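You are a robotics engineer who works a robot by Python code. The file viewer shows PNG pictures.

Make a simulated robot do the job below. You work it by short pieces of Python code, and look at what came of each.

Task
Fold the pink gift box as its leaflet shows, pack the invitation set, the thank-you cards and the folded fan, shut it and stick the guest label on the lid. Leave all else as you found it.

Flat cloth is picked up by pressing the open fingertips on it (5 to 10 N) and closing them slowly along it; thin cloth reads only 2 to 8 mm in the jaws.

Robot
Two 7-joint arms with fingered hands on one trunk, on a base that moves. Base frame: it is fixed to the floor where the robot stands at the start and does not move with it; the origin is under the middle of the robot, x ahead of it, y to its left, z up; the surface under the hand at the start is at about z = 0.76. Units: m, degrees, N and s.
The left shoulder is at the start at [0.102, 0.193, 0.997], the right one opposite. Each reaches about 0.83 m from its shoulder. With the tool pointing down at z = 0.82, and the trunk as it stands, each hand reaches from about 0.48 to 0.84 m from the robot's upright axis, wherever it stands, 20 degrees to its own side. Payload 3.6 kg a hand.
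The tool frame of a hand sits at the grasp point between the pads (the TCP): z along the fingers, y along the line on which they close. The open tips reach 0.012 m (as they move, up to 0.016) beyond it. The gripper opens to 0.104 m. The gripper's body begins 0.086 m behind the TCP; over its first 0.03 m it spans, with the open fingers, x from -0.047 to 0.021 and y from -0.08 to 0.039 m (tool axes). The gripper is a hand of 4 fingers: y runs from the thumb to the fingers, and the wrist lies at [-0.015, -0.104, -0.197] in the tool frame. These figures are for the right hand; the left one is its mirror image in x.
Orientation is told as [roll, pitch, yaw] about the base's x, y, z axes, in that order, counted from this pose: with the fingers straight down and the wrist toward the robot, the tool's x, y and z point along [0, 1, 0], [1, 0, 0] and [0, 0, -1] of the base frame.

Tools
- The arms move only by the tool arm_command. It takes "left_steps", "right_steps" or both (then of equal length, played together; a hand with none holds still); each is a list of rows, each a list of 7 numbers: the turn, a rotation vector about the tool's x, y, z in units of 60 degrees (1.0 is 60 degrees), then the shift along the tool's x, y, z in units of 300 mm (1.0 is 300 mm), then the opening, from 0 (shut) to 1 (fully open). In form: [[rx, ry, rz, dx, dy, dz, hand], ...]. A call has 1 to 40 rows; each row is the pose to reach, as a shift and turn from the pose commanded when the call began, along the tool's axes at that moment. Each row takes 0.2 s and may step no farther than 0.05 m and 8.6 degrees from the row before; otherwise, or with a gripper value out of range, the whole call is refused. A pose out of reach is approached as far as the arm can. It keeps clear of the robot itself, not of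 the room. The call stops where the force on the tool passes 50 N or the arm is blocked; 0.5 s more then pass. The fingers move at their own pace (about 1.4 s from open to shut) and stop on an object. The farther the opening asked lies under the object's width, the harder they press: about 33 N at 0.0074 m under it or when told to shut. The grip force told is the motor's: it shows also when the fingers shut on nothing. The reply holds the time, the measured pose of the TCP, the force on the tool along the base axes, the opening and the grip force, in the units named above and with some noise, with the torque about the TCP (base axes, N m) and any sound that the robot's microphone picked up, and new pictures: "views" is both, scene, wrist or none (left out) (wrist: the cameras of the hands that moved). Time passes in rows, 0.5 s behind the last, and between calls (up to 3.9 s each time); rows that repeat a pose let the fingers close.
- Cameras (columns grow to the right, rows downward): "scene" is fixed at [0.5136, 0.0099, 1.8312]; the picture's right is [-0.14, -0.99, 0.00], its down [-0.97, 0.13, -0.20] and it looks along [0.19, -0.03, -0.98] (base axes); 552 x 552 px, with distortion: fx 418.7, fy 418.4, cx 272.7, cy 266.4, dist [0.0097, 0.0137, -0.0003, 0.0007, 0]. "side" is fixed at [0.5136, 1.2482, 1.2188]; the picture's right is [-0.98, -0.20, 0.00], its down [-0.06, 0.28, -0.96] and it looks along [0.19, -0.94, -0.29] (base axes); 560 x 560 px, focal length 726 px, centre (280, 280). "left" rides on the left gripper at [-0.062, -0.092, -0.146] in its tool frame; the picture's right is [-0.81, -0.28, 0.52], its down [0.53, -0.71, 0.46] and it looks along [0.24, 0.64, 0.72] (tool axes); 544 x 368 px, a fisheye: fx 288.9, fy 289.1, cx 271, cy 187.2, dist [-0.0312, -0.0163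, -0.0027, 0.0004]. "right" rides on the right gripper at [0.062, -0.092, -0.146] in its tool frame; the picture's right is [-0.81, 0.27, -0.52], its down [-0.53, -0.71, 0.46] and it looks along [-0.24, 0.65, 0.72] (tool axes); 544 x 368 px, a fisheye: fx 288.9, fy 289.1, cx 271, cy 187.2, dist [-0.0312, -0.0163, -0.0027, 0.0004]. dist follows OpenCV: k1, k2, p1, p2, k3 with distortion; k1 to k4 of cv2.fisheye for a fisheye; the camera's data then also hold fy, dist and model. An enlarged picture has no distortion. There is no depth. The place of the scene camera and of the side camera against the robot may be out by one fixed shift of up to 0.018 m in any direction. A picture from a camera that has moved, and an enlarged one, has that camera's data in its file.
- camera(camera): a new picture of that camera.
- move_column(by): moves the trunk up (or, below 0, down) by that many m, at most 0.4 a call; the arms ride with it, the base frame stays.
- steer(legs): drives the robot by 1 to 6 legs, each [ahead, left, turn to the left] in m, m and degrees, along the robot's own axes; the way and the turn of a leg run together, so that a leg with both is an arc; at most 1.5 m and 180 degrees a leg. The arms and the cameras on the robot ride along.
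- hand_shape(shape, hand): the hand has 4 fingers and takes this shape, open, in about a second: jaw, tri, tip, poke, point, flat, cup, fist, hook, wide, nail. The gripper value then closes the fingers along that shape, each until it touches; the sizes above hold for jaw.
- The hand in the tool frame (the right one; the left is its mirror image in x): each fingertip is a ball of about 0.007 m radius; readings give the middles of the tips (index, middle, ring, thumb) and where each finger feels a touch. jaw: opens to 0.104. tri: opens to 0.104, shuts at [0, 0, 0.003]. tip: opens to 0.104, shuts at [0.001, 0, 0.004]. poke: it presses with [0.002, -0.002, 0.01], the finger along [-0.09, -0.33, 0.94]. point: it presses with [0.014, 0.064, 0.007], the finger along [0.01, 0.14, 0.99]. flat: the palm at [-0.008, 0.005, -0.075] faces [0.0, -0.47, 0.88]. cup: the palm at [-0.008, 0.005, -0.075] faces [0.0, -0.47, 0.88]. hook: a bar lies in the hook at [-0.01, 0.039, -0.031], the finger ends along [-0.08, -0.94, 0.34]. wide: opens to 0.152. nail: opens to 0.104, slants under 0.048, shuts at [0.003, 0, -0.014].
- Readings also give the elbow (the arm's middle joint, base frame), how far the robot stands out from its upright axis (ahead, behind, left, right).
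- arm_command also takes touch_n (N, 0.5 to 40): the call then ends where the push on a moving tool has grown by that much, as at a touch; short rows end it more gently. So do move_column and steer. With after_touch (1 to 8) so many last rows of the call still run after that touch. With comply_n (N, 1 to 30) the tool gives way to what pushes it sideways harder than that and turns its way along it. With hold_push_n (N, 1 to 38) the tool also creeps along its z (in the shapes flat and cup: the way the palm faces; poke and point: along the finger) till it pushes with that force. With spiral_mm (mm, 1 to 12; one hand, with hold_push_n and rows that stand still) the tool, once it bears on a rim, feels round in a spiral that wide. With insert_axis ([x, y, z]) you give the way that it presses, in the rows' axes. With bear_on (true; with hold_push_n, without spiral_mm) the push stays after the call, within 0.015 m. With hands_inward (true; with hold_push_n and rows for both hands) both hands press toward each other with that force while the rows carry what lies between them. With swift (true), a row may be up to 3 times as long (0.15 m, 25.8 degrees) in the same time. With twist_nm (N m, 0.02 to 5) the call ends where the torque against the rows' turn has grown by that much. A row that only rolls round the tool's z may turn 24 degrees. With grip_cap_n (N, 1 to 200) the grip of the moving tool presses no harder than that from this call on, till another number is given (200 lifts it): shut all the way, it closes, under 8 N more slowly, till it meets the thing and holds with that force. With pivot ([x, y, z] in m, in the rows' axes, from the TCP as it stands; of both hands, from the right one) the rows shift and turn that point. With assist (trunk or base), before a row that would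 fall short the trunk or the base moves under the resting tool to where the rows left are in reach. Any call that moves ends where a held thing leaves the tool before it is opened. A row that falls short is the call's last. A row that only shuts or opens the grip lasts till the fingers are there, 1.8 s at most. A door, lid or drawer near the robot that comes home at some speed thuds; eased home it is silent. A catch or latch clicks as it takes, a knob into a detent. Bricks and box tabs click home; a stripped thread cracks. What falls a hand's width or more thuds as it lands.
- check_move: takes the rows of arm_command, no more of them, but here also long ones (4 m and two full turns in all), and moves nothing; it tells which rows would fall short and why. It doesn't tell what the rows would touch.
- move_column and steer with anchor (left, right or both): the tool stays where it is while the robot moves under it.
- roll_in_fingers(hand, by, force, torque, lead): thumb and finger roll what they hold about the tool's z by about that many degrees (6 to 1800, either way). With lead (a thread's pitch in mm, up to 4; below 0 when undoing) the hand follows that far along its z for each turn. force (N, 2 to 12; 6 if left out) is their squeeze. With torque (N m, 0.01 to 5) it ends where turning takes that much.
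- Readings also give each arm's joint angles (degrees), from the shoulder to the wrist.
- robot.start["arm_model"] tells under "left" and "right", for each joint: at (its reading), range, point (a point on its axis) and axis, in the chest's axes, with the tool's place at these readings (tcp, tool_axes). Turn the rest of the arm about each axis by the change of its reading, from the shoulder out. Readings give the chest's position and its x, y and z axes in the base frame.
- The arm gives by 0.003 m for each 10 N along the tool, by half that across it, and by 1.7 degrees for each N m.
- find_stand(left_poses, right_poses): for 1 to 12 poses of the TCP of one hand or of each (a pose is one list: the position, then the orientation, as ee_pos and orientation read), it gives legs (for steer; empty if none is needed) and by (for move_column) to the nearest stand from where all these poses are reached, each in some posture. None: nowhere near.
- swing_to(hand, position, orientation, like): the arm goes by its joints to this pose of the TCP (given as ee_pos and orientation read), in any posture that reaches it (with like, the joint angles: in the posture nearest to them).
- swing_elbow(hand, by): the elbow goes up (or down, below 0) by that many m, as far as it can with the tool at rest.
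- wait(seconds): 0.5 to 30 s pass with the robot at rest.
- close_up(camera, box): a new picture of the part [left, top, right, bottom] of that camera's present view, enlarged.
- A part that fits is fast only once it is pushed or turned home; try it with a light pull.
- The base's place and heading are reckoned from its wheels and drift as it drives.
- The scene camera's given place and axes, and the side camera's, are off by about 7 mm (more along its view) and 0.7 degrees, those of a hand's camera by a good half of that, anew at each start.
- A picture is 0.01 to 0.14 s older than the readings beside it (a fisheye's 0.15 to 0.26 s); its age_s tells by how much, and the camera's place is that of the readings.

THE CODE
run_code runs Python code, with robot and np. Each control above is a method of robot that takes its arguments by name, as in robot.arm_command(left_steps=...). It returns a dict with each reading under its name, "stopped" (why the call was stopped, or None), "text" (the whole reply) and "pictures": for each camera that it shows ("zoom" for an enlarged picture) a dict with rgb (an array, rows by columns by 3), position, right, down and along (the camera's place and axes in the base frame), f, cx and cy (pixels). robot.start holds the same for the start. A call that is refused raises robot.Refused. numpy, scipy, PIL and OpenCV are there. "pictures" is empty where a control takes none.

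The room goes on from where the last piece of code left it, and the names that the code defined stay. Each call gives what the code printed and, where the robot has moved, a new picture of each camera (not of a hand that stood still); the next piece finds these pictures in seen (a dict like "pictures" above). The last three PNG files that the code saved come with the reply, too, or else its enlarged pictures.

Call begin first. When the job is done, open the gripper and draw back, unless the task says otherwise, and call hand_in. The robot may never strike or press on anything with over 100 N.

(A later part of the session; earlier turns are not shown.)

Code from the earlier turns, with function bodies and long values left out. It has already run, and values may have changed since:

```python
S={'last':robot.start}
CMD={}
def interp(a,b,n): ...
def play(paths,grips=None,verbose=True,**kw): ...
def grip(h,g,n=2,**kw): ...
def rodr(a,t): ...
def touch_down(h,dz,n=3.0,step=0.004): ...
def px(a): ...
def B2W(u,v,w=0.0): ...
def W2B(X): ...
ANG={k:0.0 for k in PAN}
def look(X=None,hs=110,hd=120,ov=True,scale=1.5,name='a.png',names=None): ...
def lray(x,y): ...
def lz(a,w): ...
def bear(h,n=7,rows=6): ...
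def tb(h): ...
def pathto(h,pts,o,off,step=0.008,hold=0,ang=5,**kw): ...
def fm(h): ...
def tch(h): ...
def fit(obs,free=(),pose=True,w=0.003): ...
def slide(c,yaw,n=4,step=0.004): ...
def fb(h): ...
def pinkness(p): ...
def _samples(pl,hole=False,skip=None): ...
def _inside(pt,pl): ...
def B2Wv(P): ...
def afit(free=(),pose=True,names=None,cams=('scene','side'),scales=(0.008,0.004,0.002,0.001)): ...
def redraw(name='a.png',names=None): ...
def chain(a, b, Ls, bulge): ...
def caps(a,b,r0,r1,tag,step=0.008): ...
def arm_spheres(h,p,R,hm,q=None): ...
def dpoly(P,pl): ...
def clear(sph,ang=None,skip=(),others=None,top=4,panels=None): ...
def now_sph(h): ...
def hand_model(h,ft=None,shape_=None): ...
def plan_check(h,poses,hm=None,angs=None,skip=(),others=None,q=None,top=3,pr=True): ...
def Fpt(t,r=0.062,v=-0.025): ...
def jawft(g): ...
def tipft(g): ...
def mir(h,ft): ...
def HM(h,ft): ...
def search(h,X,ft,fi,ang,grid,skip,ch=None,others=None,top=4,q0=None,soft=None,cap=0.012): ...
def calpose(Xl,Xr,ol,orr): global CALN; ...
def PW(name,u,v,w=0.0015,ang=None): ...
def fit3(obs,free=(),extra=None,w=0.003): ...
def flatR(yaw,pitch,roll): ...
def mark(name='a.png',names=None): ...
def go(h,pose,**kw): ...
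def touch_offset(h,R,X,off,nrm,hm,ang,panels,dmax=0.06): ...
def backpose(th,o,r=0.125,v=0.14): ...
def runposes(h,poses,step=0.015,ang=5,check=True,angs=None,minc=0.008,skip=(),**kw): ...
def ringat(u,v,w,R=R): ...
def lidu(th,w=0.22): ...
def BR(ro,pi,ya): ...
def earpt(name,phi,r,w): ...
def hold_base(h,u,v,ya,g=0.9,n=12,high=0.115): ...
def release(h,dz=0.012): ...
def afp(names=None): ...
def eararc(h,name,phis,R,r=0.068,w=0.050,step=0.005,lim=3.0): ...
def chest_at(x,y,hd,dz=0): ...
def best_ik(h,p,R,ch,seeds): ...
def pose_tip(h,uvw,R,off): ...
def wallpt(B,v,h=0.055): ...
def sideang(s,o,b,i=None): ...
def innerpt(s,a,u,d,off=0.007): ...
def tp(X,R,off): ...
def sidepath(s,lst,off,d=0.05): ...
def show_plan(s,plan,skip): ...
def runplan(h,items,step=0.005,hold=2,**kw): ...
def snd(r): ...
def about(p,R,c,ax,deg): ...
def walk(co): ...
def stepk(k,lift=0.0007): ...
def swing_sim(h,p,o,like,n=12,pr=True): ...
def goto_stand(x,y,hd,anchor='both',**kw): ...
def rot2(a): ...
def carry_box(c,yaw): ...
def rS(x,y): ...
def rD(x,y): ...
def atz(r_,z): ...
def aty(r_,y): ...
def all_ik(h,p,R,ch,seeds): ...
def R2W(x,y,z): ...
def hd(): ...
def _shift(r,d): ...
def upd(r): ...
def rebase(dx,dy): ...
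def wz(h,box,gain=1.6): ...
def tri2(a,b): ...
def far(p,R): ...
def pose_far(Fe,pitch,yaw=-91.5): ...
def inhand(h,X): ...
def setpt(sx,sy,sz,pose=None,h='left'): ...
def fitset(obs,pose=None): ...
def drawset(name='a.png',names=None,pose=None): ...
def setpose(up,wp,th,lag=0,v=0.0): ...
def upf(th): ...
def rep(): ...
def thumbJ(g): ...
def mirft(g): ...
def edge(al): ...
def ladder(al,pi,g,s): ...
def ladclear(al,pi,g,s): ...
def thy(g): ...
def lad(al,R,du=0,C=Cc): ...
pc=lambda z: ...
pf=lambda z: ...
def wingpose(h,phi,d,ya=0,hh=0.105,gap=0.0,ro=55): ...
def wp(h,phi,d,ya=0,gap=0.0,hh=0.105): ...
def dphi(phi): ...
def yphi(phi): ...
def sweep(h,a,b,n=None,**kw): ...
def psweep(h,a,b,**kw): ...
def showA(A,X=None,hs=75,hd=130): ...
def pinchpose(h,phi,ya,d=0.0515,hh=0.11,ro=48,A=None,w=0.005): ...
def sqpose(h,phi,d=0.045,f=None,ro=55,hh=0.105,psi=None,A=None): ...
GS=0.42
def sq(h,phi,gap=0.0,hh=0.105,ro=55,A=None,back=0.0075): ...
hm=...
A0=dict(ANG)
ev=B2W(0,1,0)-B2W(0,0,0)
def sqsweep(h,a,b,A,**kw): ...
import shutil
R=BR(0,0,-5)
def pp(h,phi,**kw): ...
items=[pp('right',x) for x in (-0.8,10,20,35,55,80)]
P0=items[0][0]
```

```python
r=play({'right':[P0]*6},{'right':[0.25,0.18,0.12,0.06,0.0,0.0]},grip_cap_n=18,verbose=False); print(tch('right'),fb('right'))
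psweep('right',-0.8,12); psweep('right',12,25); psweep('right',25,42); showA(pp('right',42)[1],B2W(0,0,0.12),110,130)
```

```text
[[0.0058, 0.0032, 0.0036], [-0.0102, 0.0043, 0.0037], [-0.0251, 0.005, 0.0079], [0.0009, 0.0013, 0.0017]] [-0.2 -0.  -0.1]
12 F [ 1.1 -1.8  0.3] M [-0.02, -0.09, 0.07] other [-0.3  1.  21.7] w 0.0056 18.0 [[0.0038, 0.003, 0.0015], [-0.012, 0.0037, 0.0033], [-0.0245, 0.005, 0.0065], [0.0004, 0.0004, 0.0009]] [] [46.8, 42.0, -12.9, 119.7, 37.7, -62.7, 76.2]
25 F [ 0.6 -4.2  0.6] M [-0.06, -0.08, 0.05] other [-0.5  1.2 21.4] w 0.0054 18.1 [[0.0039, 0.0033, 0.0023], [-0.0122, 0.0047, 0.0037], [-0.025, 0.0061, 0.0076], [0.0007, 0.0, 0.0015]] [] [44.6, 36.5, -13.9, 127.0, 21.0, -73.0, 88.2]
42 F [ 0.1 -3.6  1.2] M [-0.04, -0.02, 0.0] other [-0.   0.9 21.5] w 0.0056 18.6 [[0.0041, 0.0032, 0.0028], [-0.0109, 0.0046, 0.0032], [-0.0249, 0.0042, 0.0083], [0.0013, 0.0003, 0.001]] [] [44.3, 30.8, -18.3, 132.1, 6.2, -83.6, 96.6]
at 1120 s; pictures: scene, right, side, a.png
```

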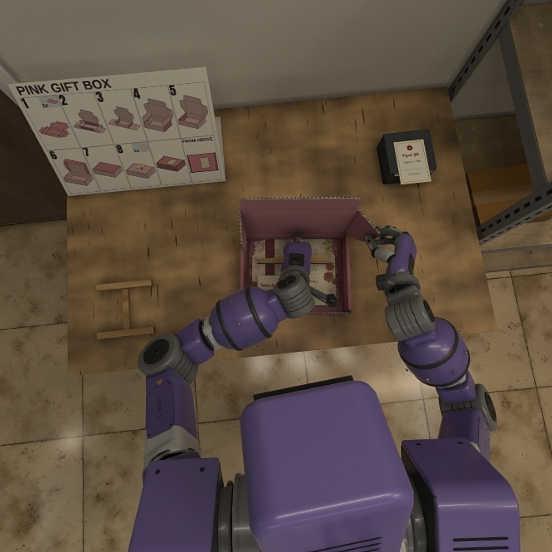

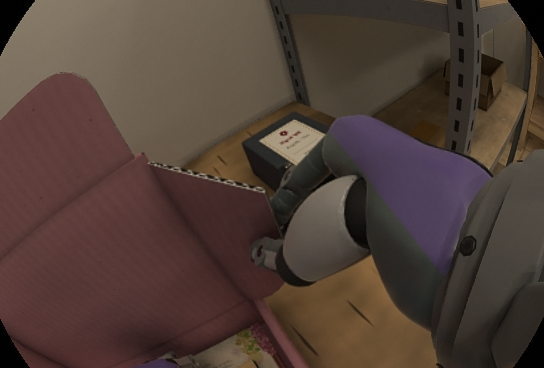

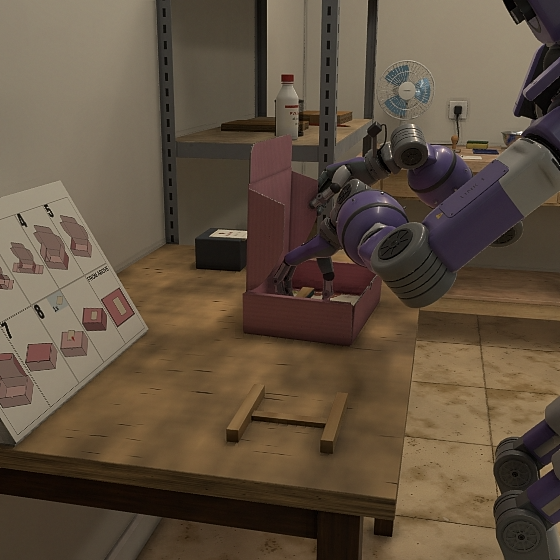

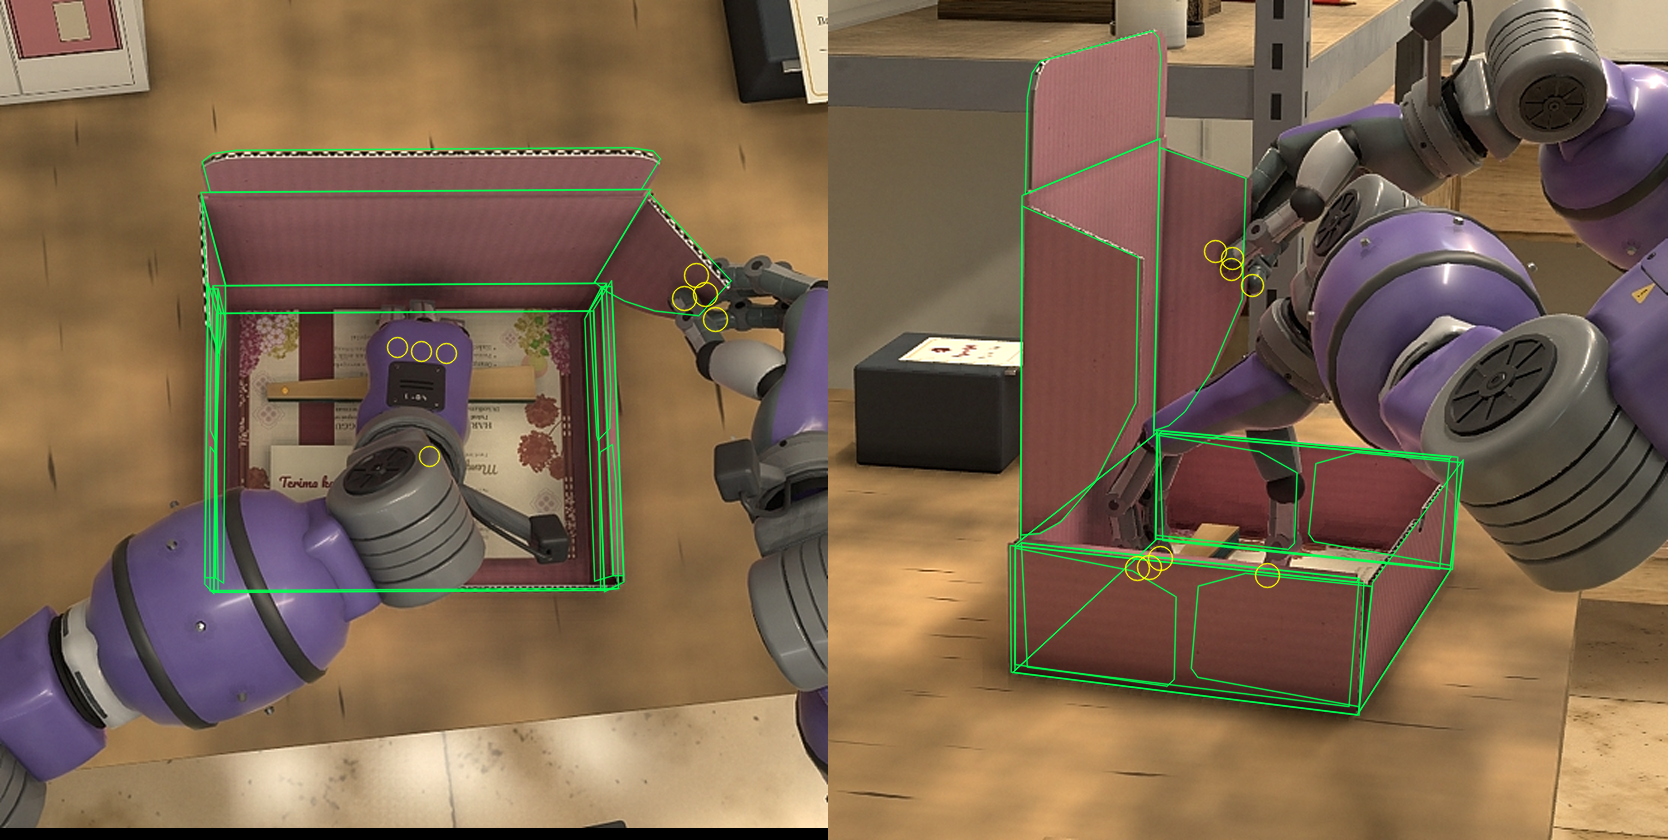

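```python
psweep('right',42,65); psweep('right',65,86); psweep('right',86,53)
r=grip('right',0.35,3,verbose=False)
p,R=CMD['right']; r=runposes('right',[(p-R[:,2]*0.035,R)],step=0.008,check=False)
ANG['wR']=50
A0=dict(ANG); A0['B']=90.5
P0=sq('right',45,A=A0)[0]
r=runposes('right',[(B2W(0.03,-0.235,0.20),BR(50,0,-10)),(P0[0]-0.035*ev,P0[1])],step=0.012,g=GS,hold=1,grip_cap_n=200)
look(B2W(0.05,-0.1,0.15),hs=75,hd=100); mark()
```

```text
65 F [ 0.2 -4.6 -0.2] M [-0.02, -0.01, -0.11] other [ 0.1  1.5 22.3] w 0.0047 18.2 [[0.0054, 0.0052, 0.004], [-0.0106, 0.002, 0.003], None, [0.001, 0.0007, 0.0002]] [] [45.1, 24.9, -23.8, 134.1, -6.0, -91.8, 100.7]
86 F [-0.3 -7.1  0.9] M [-0.06, -0.02, -0.28] other [-0.5  2.1 21.9] w 0.0031 18.2 [[0.0071, 0.008, 0.0062], [-0.0065, 0.0032, 0.0102], None, [0.0016, -0.0019, -0.0013]] [] [47.1, 21.1, -29.1, 133.6, -13.3, -96.9, 103.4]
53 F [-0.6 -1.4  1.3] M [-0.01, 0.02, -0.05] other [ 0.2  0.8 21.1] w 0.0042 18.0 [[0.0055, 0.0033, 0.0041], [-0.0104, 0.0029, 0.0034], None, [-0.001, 0.0007, 0.0007]] [] [44.5, 27.3, -21.1, 133.6, -0.7, -88.6, 99.3]
right min clearance (0.0202, 'index2', 'wR', 0, 15)
at 1135 s; pictures: scene, right, side, a.png
```

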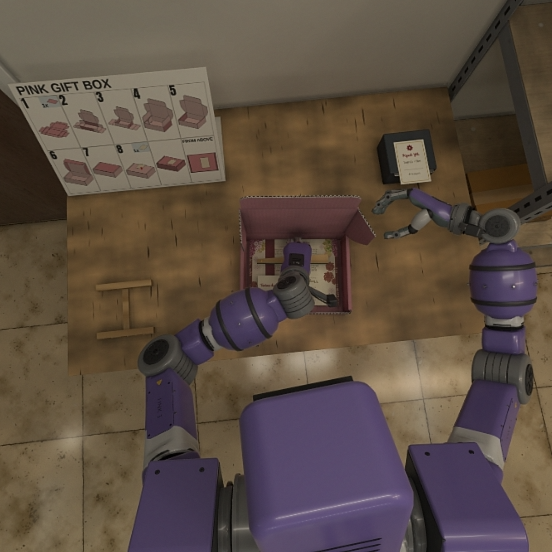

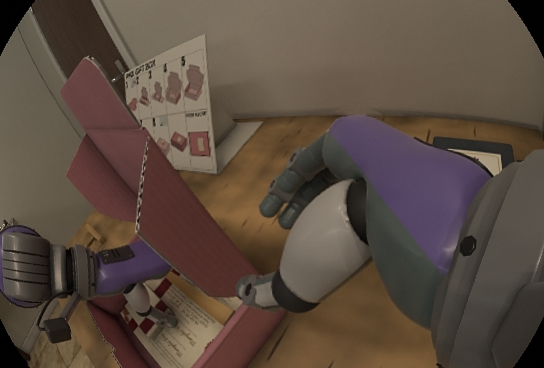

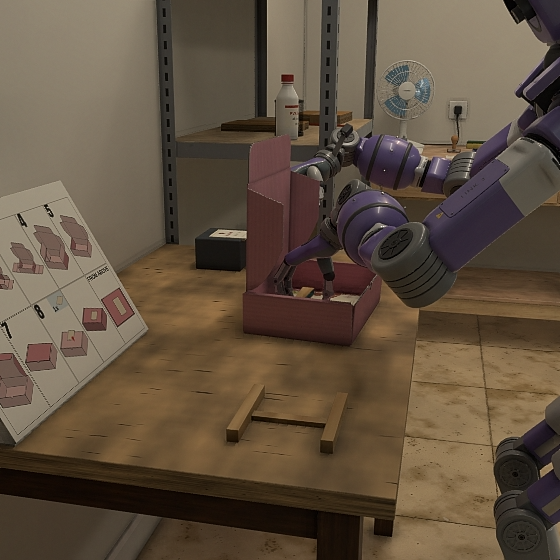

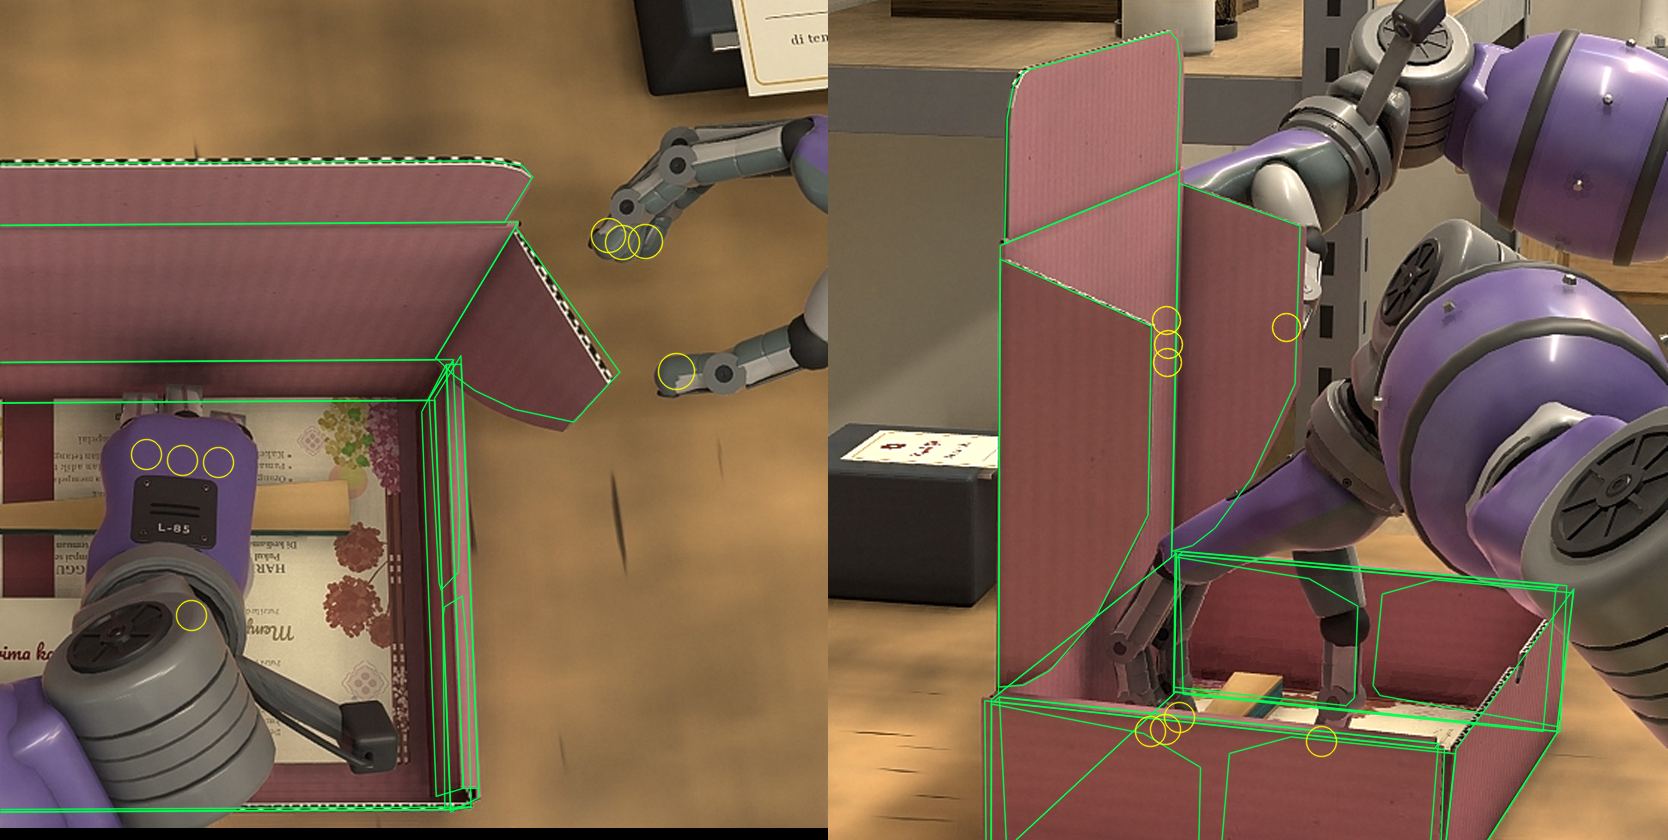

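```python
r=runposes('right',[P0],step=0.008,hold=1,minc=0.002)
sqsweep('right',45,90,A0); sqsweep('right',90,112,A0); sqsweep('right',112,127,A0)
showA(sq('right',127,A=A0)[1],B2W(0.05,-0.1,0.15),75,100); shutil.copy('a.png','b.png')
sqsweep('right',127,70,A0)
r=runposes('right',[(CMD['right'][0]-0.02*ev,CMD['right'][1])],step=0.008,check=False)
look(B2W(0.05,-0.1,0.15),hs=75,hd=100); redraw(names=[])
```

```text
right min clearance (0.0045, 'thumb2', 'wR', 4, 5)
90 F [-0.3 -2.7  0.5] other [ 0.1  1.1 21.3] w 0.044 [None, None, None, [0.0052, -0.032, 0.0105]] []
112 F [ 0.2 -3.   0.8] other [ 0.1  0.9 20.8] w 0.0441 [None, None, None, [0.003, -0.0257, 0.007]] []
127 F [-0.4 -2.8  0.4] other [-0.8  1.6 22.1] w 0.0443 [[0.0067, 0.0234, 0.0054], None, None, [0.0014, -0.0239, 0.0062]] []
70 F [ 0.1  0.1 -0.3] other [-0.4  1.  21.3] w 0.0443 None []
at 1150 s; pictures: scene, right, side, b.png, a.png
```

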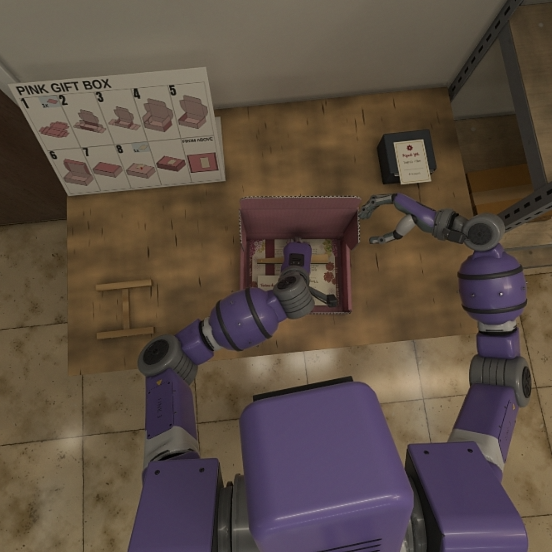

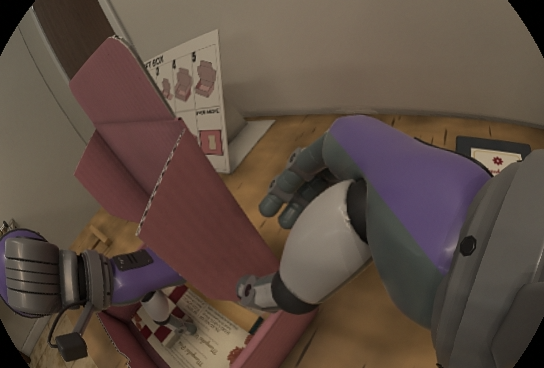

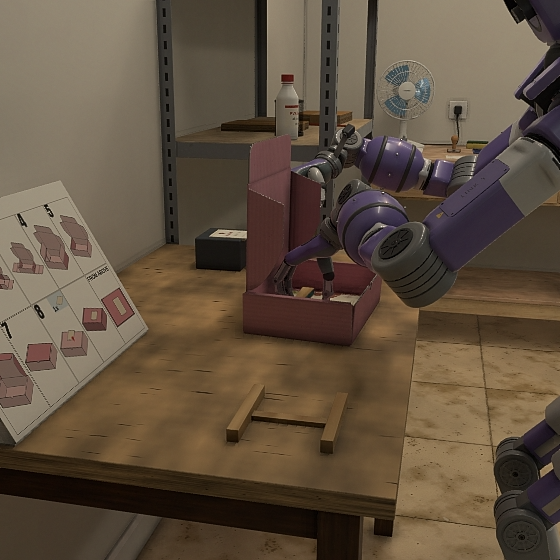

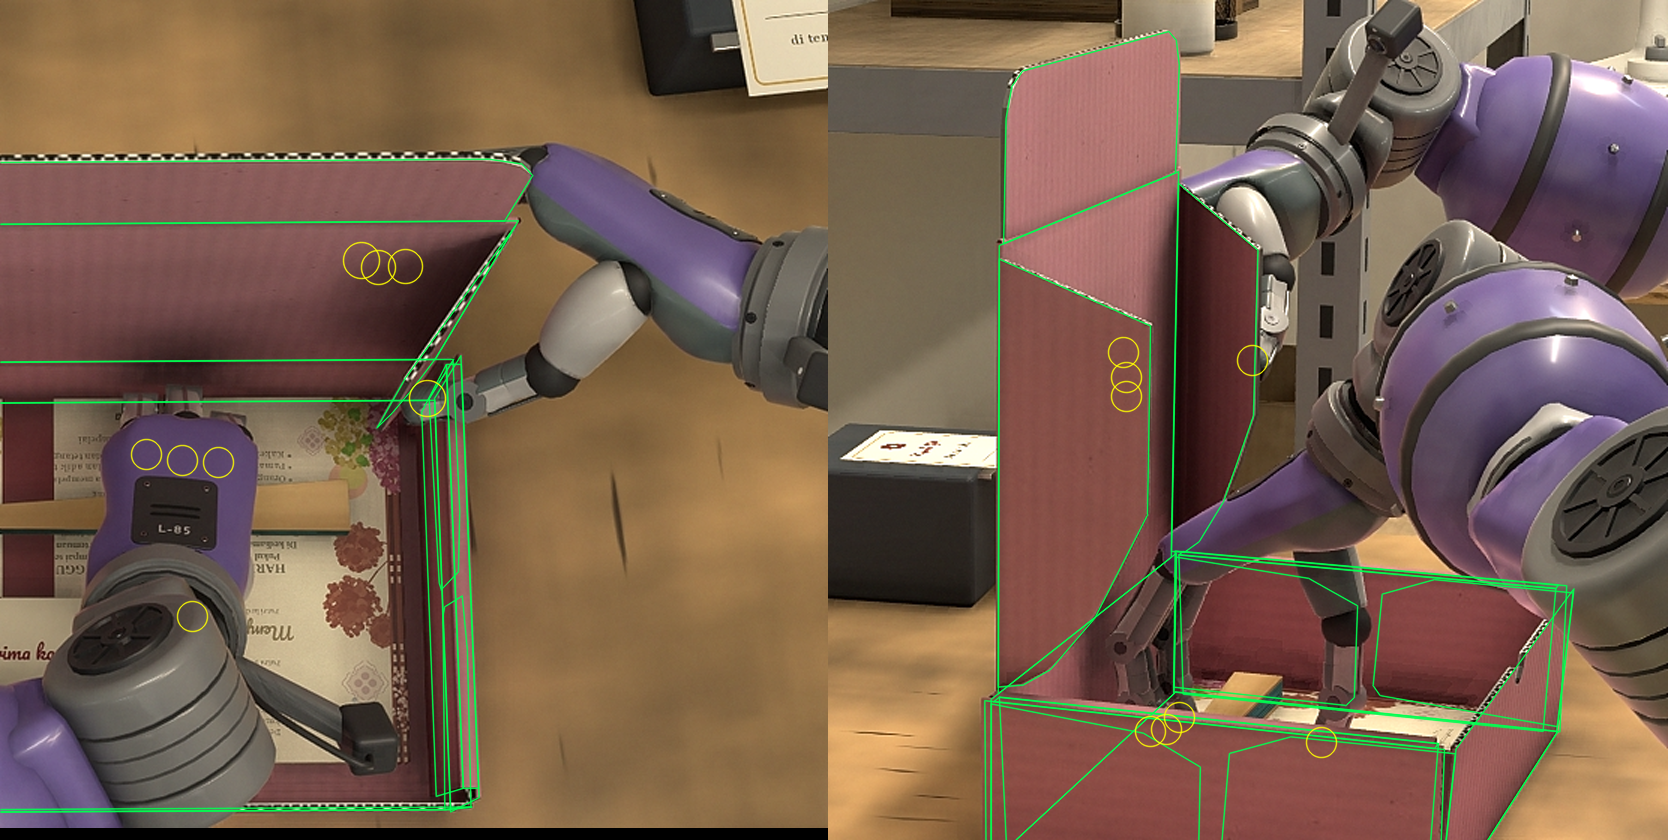

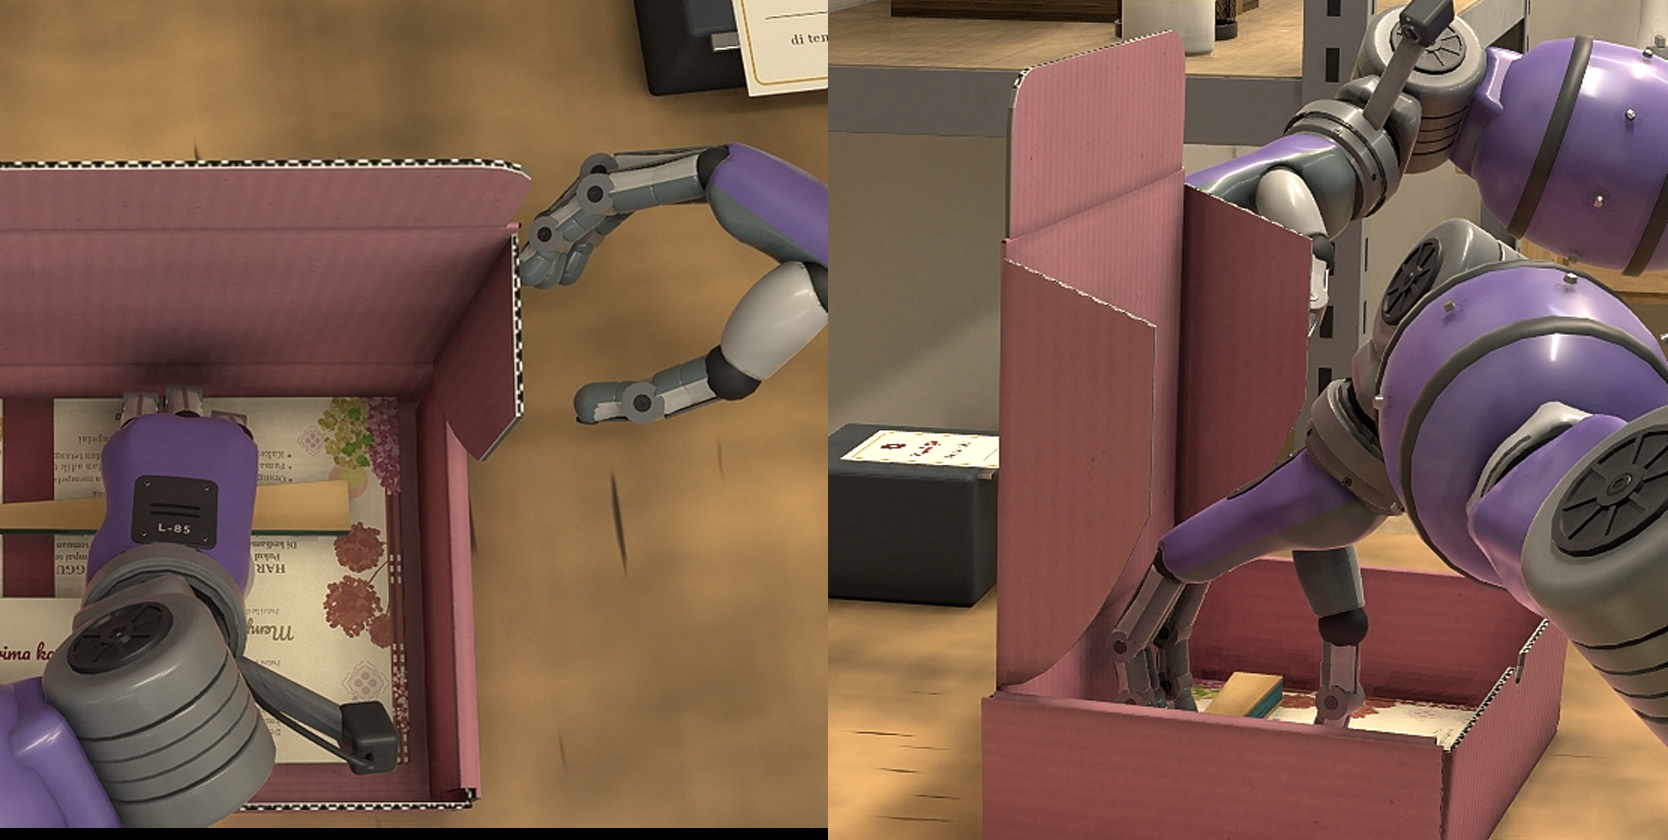

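```python
ANG['wR']=85
fit([('wR',0.331,-0.184,(519,416)),('wR',0.354,-0.12,(514,236)),('lid',0.3595,-0.12,(517,226)),('wR',0.253,-0.184,(481,459))],free=('B','wR'),pose=False,w=0.0015)
a,b=PW('wR',0.331,-0.184),PW('wR',0.354,-0.12); print(W2B(a),W2B(b))
for xy,z in (((519,416),a[2]),((514,236),b[2])): print(W2B(atz(lray(*xy),z)).round(4))
```

```text
BOX {'c': array([ 0.6893, -0.058 ]), 'yaw': -7.068720428639909} {'B': 91.1, 'wR': 87.0} res mm [0.3 1.5 0.6 1. ]
[ 0.0286 -0.1233  0.2342] [ 0.092  -0.12    0.2585]
[ 0.0289 -0.1233  0.2342]
[ 0.0905 -0.1195  0.2585]
at 1150 s; pictures: none, as the robot has not moved
```

```python
r=runposes('right',[sq('right',80,A=A0)[0]],step=0.008,check=False)
sqsweep('right',80,120,A0); sqsweep('right',120,131.5,A0); sqsweep('right',131.5,72,A0)
r=runposes('right',[(CMD['right'][0]-0.04*ev,CMD['right'][1])],step=0.008,check=False)
release('left'); R=CMD['left'][1]
r=runposes('left',[(B2W(0.022,-0.016,0.06),R),(B2W(-0.02,0.0,0.125),R)],step=0.012,check=False)
r=runposes('left',[(B2W(-0.06,0.06,0.14),R),(B2W(-0.07,0.24,0.17),BR(0,0,-20))],step=0.02)
look(B2W(0.03,0.0,0.14),hs=85,hd=130); redraw(names=[])
```

```text
120 F [-0.1 -2.4 -0. ] other [-0.5  1.6 21.9] w 0.0441 [None, None, None, [0.0021, -0.0248, 0.007]] []
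131.5 F [-0.3 -2.9 -0.1] other [ 0.1  1.8 22.6] w 0.0441 [None, None, None, [0.002, -0.025, 0.0058]] []
72 F [-0.1 -0.3  0.4] other [ 0.3  0.9 22.5] w 0.0441 None []
left min clearance (0.0271, 'ring0', 'wL', 5, 14)
at 1170 s; pictures: scene, right, left, side, a.png
```

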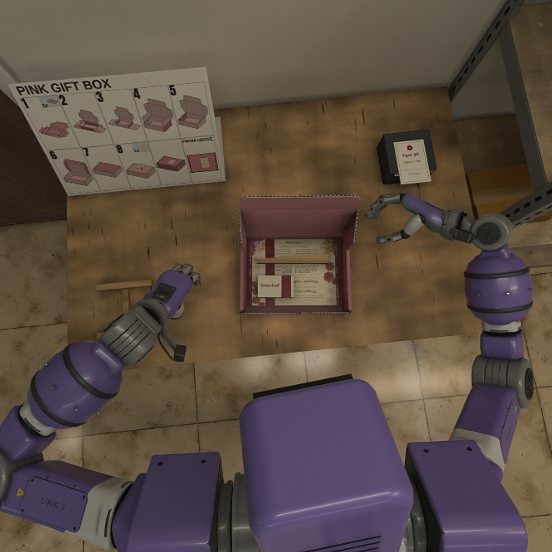

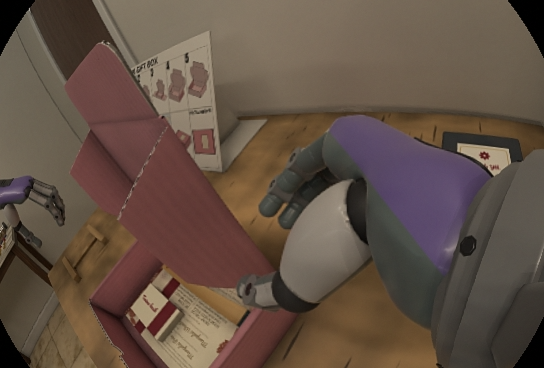

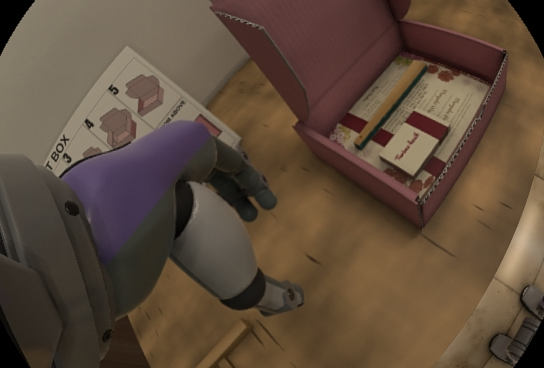

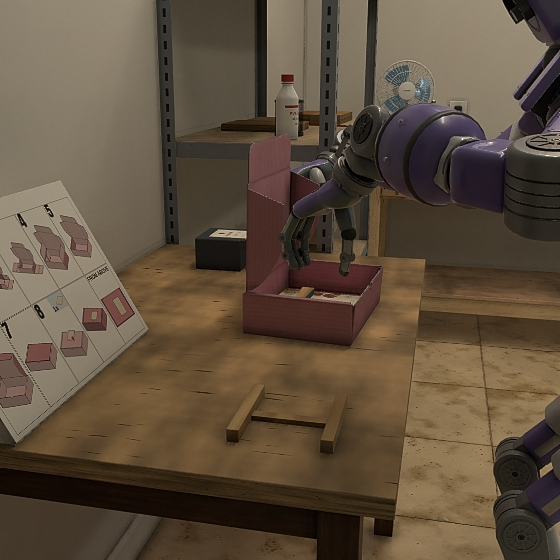

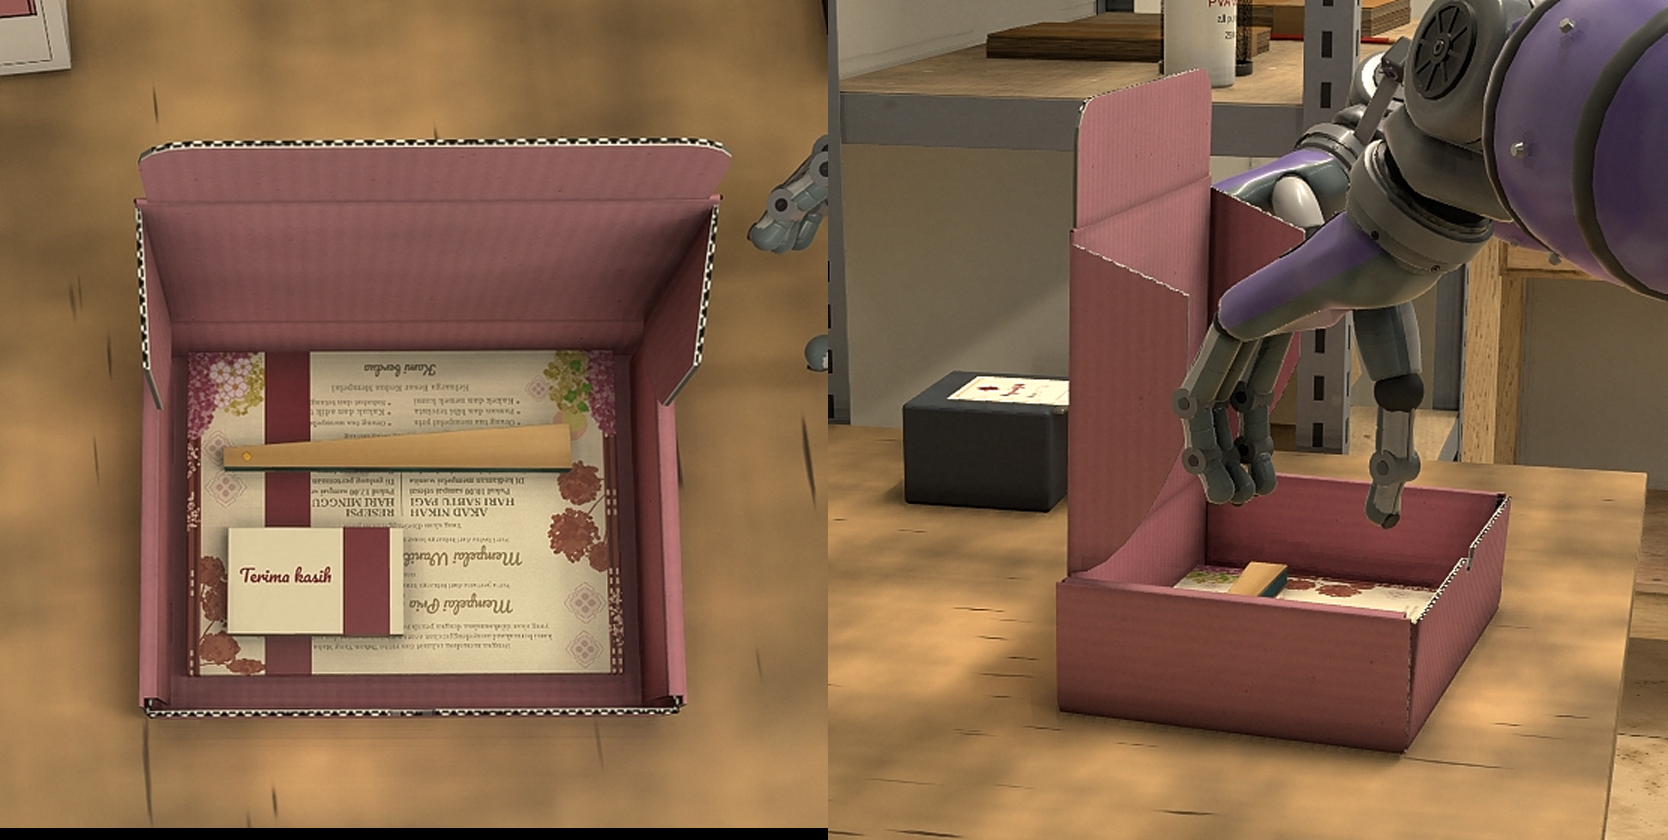

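```python
ANG['wR']=91
fit([('wL',0.331,0.184,(146,368)),('wL',0.253,0.184,(159,408)),('wL',0.354,0.12,(140,206)),('wR',0.331,-0.184,(698,364)),('wR',0.253,-0.184,(666,404)),('wR',0.354,-0.12,(716,204)),('lid',0.3595,0.12,(139,199)),('lid',0.3595,-0.12,(719,197)),('F',-0.17,0.1283,(146,714)),('F',-0.17,-0.1283,(680,712)),('base',0.097,0.133,(1060,710)),('base',-0.097,0.133,(1406,752)),('lid',0.3595,0.12,(1073,231)),('wL',0.331,0.184,(1188,296)),('tuck',0.427,0.097,(1092,97)),('tuck',0.427,-0.097,(1203,69))],free=('B','lid','wL','wR','F','tuck'),w=0.0015)
for a in ((141,500),(157,500),(141,690),(157,690),(661,500),(678,500),(668,690),(686,690)): lz(a,0.077)
for a in ((188,352),(614,350),(188,674),(623,673)): lz(a,0.0157)
redraw()
```

```text
BOX {'c': array([ 0.6888, -0.0582]), 'yaw': -7.110340079115896} {'B': 90.1, 'lid': 0.8, 'wL': 91.4, 'wR': 95.9, 'F': 86.5, 'tuck': 1.4} res mm [0.2 0.3 0.5 0.3 0.4 1.1 1.  0.6 1.6 0.6 0.9 1.3 1.7 0.6 1.4 0.3]
W [0.7092 0.0736 0.8362] box [0.0039 0.1333 0.077 ]
W [0.7081 0.0658 0.8362] box [0.0038 0.1254 0.077 ]
W [0.6159 0.0842 0.8362] box [-0.0899  0.1322  0.077 ]
W [0.6149 0.0765 0.8362] box [-0.09    0.1245  0.077 ]
W [ 0.6761 -0.1808  0.8362] box [ 0.0026 -0.1232  0.077 ]
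W [ 0.675  -0.1891  0.8362] box [ 0.0025 -0.1316  0.077 ]
W [ 0.5832 -0.169   0.8362] box [-0.0911 -0.123   0.077 ]
W [ 0.5821 -0.1776  0.8362] box [-0.0911 -0.1317  0.077 ]
W [0.7979 0.0436 0.7749] box [0.0956 0.1144 0.0157]
W [ 0.7697 -0.1812  0.7749] box [ 0.0955 -0.112   0.0157]
W [0.6275 0.0636 0.7749] box [-0.0759  0.1133  0.0157]
W [ 0.5993 -0.1587  0.7749] box [-0.0764 -0.1109  0.0157]
at 1170 s; pictures: a.png
```

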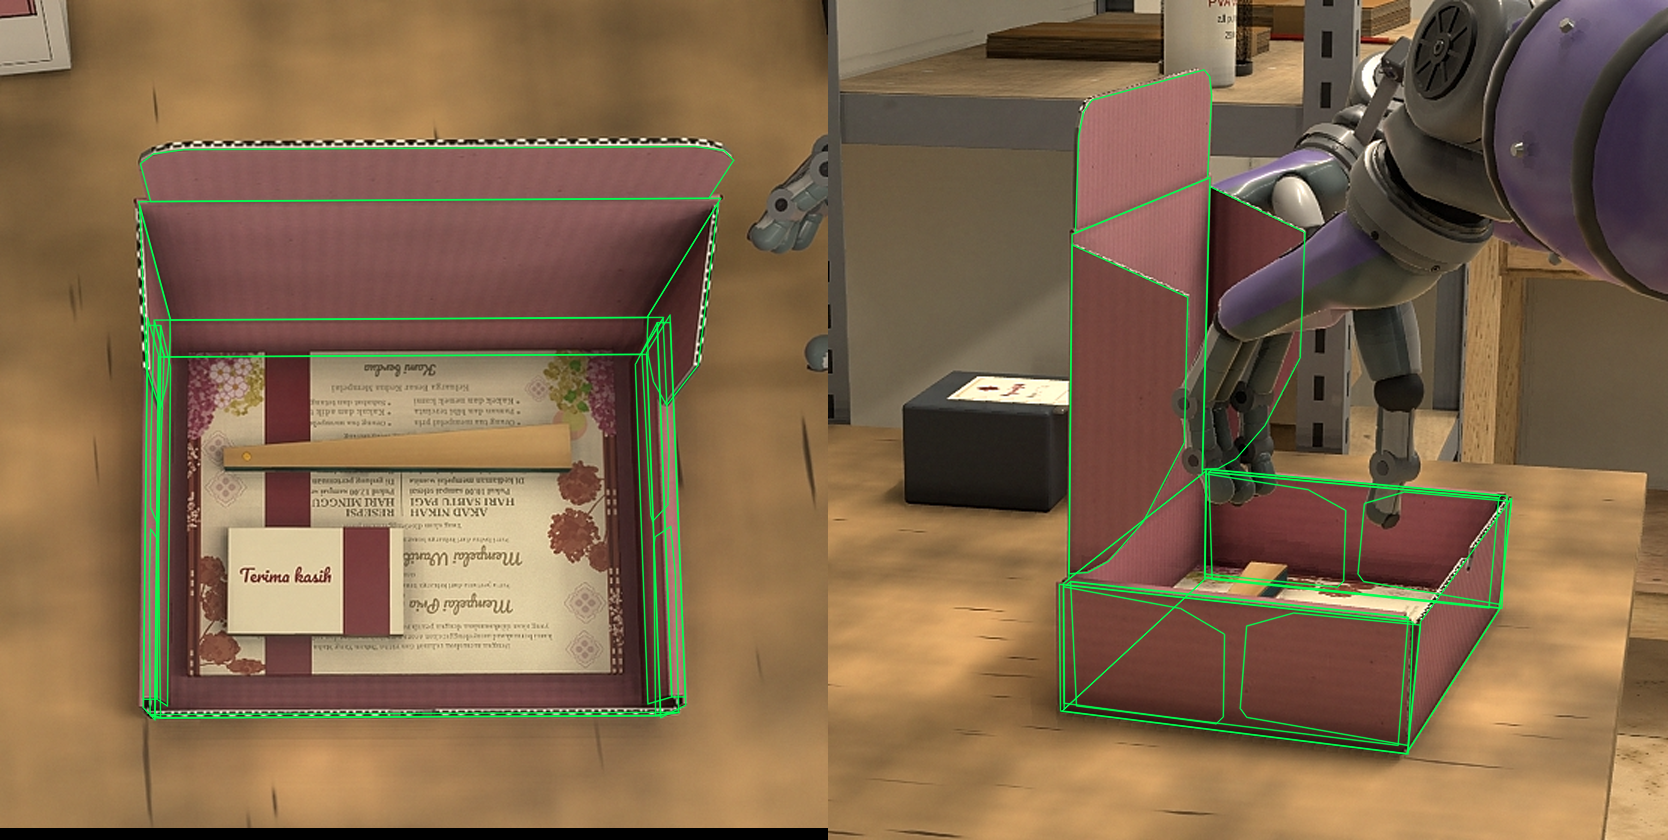

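```python
def nud(phi,gap,d=0.053):
    A=dict(ANG); A['wR']=phi
    R=rodr(np.array([0,0,1.]),np.radians(-62))@BR(48,0,0)
    return tp(PW('wR',0.17+0.11,-(0.12+d),0.003+0.007+gap,A),R,np.array([0,-(0.0075+0.052*0.45)-0.0005,0.003]))
P1=nud(96,0.008); P1b=(P1[0]+(B2W(-0.05,0,0)-B2W(0,0,0)),P1[1])
r=runposes('right',[(B2W(-0.03,-0.20,0.19),BR(50,0,-25)),P1b],step=0.015,g=0.45)
r=runposes('right',[P1],step=0.008,hold=1,minc=0.001)
hm=hand_model('right'); print(clear(arm_spheres('right',*nud(96,0),hm),top=3))
look(B2W(0.05,-0.1,0.15),hs=60,hd=100); mark()
```

```text
ik miss 10 0.0056902299362146126 [ 24.  44.  -2. 144.  24. -69.  93.]
ik miss 11 0.009964993945691392 [ 29.  42.  -9. 144.  16. -75.  98.]
ik miss 12 0.011060049711376547 [ 34.  39. -16. 144.   8. -82. 103.]
ik miss 13 0.008323448243800751 [ 38.  36. -23. 144.   0. -89. 107.]
right min clearance (0.0285, 'index2', 'wR', 16, 17)
right hand would fall short: row 2 (row 2: joint 4 at its end (1 is at the shoulder); short by 0.067 m and 30.0 degrees; another posture of the arm reaches the last pose; with assist the robot looks for a place from which the rows are in reach)
right fingertips at the last pose, as now bent (base frame): [[0.695, -0.203, 0.947], [0.685, -0.207, 0.934], [0.671, -0.212, 0.924], [0.67, -0.151, 0.943]]
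Traceback (most recent call last):
  File "code223", line 6, in <module>
    r=runposes('right',[(B2W(-0.03,-0.20,0.19),BR(50,0,-25)),P1b],step=0.015,g=0.45)
  File "code63", line 17, in runposes
    if 'every row is in reach' not in r['text']: print(r['text']); raise RuntimeError('unreachable')
                                                                   ^^^^^^^^^^^^^^^^^^^^^^^^^^^^^^^^^
RuntimeError: unreachable
at 1170 s; pictures: scene, side
```

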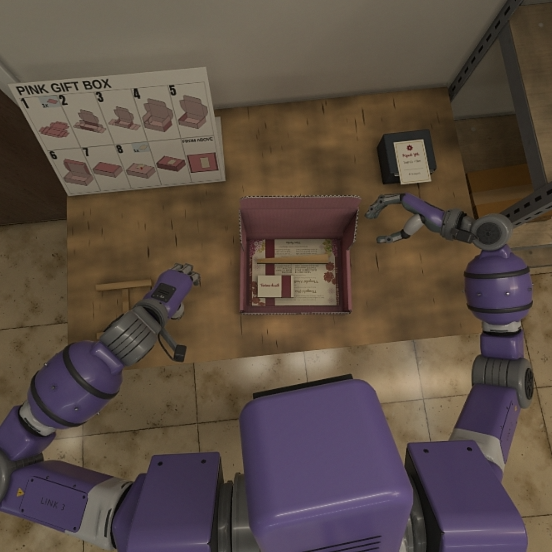

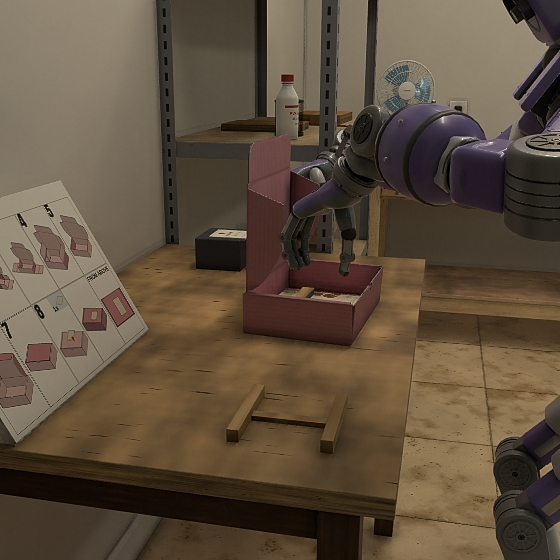

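```python
def nud(phi,gap,d=0.053):
    A=dict(ANG); A['wR']=phi
    R=BR(0,-55,-62)
    return tp(PW('wR',0.17+0.11,-(0.12+d),0.003+0.007+gap,A),R,np.array(S['last']['left_fingertips'])[0])
P1=nud(96,0.008); P1b=nud(96,0.04)
plan_check('left',interp(CMD['left'],P1b,4)+[P1,nud(96,0)],others=now_sph('right'))
r=runposes('left',[(B2W(-0.03,0.1,0.165),BR(0,-25,-40)),P1b],step=0.02)
r=runposes('left',[P1],step=0.008,hold=1,minc=0.001)
r=runposes('left',[nud(91,0.0)],step=0.002,hold=2,check=False); print(fb('left'),tch('left'))
r=runposes('left',[P1b],step=0.006,hold=1,check=False)
look(B2W(0.05,-0.1,0.15),hs=60,hd=100); redraw(names=[])
```

```text
0 ik0.0001 [ 59.  70. -38. 134.  55. -50.  29.] [(0.0352, 'index1', 'wL'), (0.0867, 'thumb2', 'bL'), (0.0867, 'thumb2', 'oL')]
1 ik0.0002 [ 58.  60. -42. 128.  52. -35.  19.] [(0.0011, 'ring0', 'wL'), (0.0532, 'ring1', 'lid'), (0.0608, 'thumb2', 'bL')]
2 ik0.0001 [ 64.  51. -55. 116.  63. -15.  -1.] [(0.0164, 'palm', 'wL'), (0.0316, 'ring1', 'lid'), (0.0529, 'ring0', 'tuck')]
3 ik0.0000 [ 102.   41. -108.   99.   71.   28.    1.] [(0.0106, 'ring2', 'lid'), (0.0135, 'wrist', 'wL'), (0.0401, 'index2', 'wR')]
4 ik0.0000 [  99.   37. -103.   99.   76.   24.   -7.] [(0.0081, 'index2', 'wR'), (0.014, 'ring2', 'lid'), (0.0264, 'wrist', 'wL')]
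5 ik0.0002 [  98.   36. -102.   99.   78.   23.   -9.] [(0.0001, 'index2', 'wR'), (0.0148, 'ring2', 'lid'), (0.03, 'wrist', 'wL')]
left min clearance (0.0091, 'ring1', 'wL', 6, 16)
left min clearance (0.0081, 'index2', 'wR', 4, 5)
[ 0.2  0.1 -0.1] None
at 1179 s; pictures: scene, left, side, a.png
```

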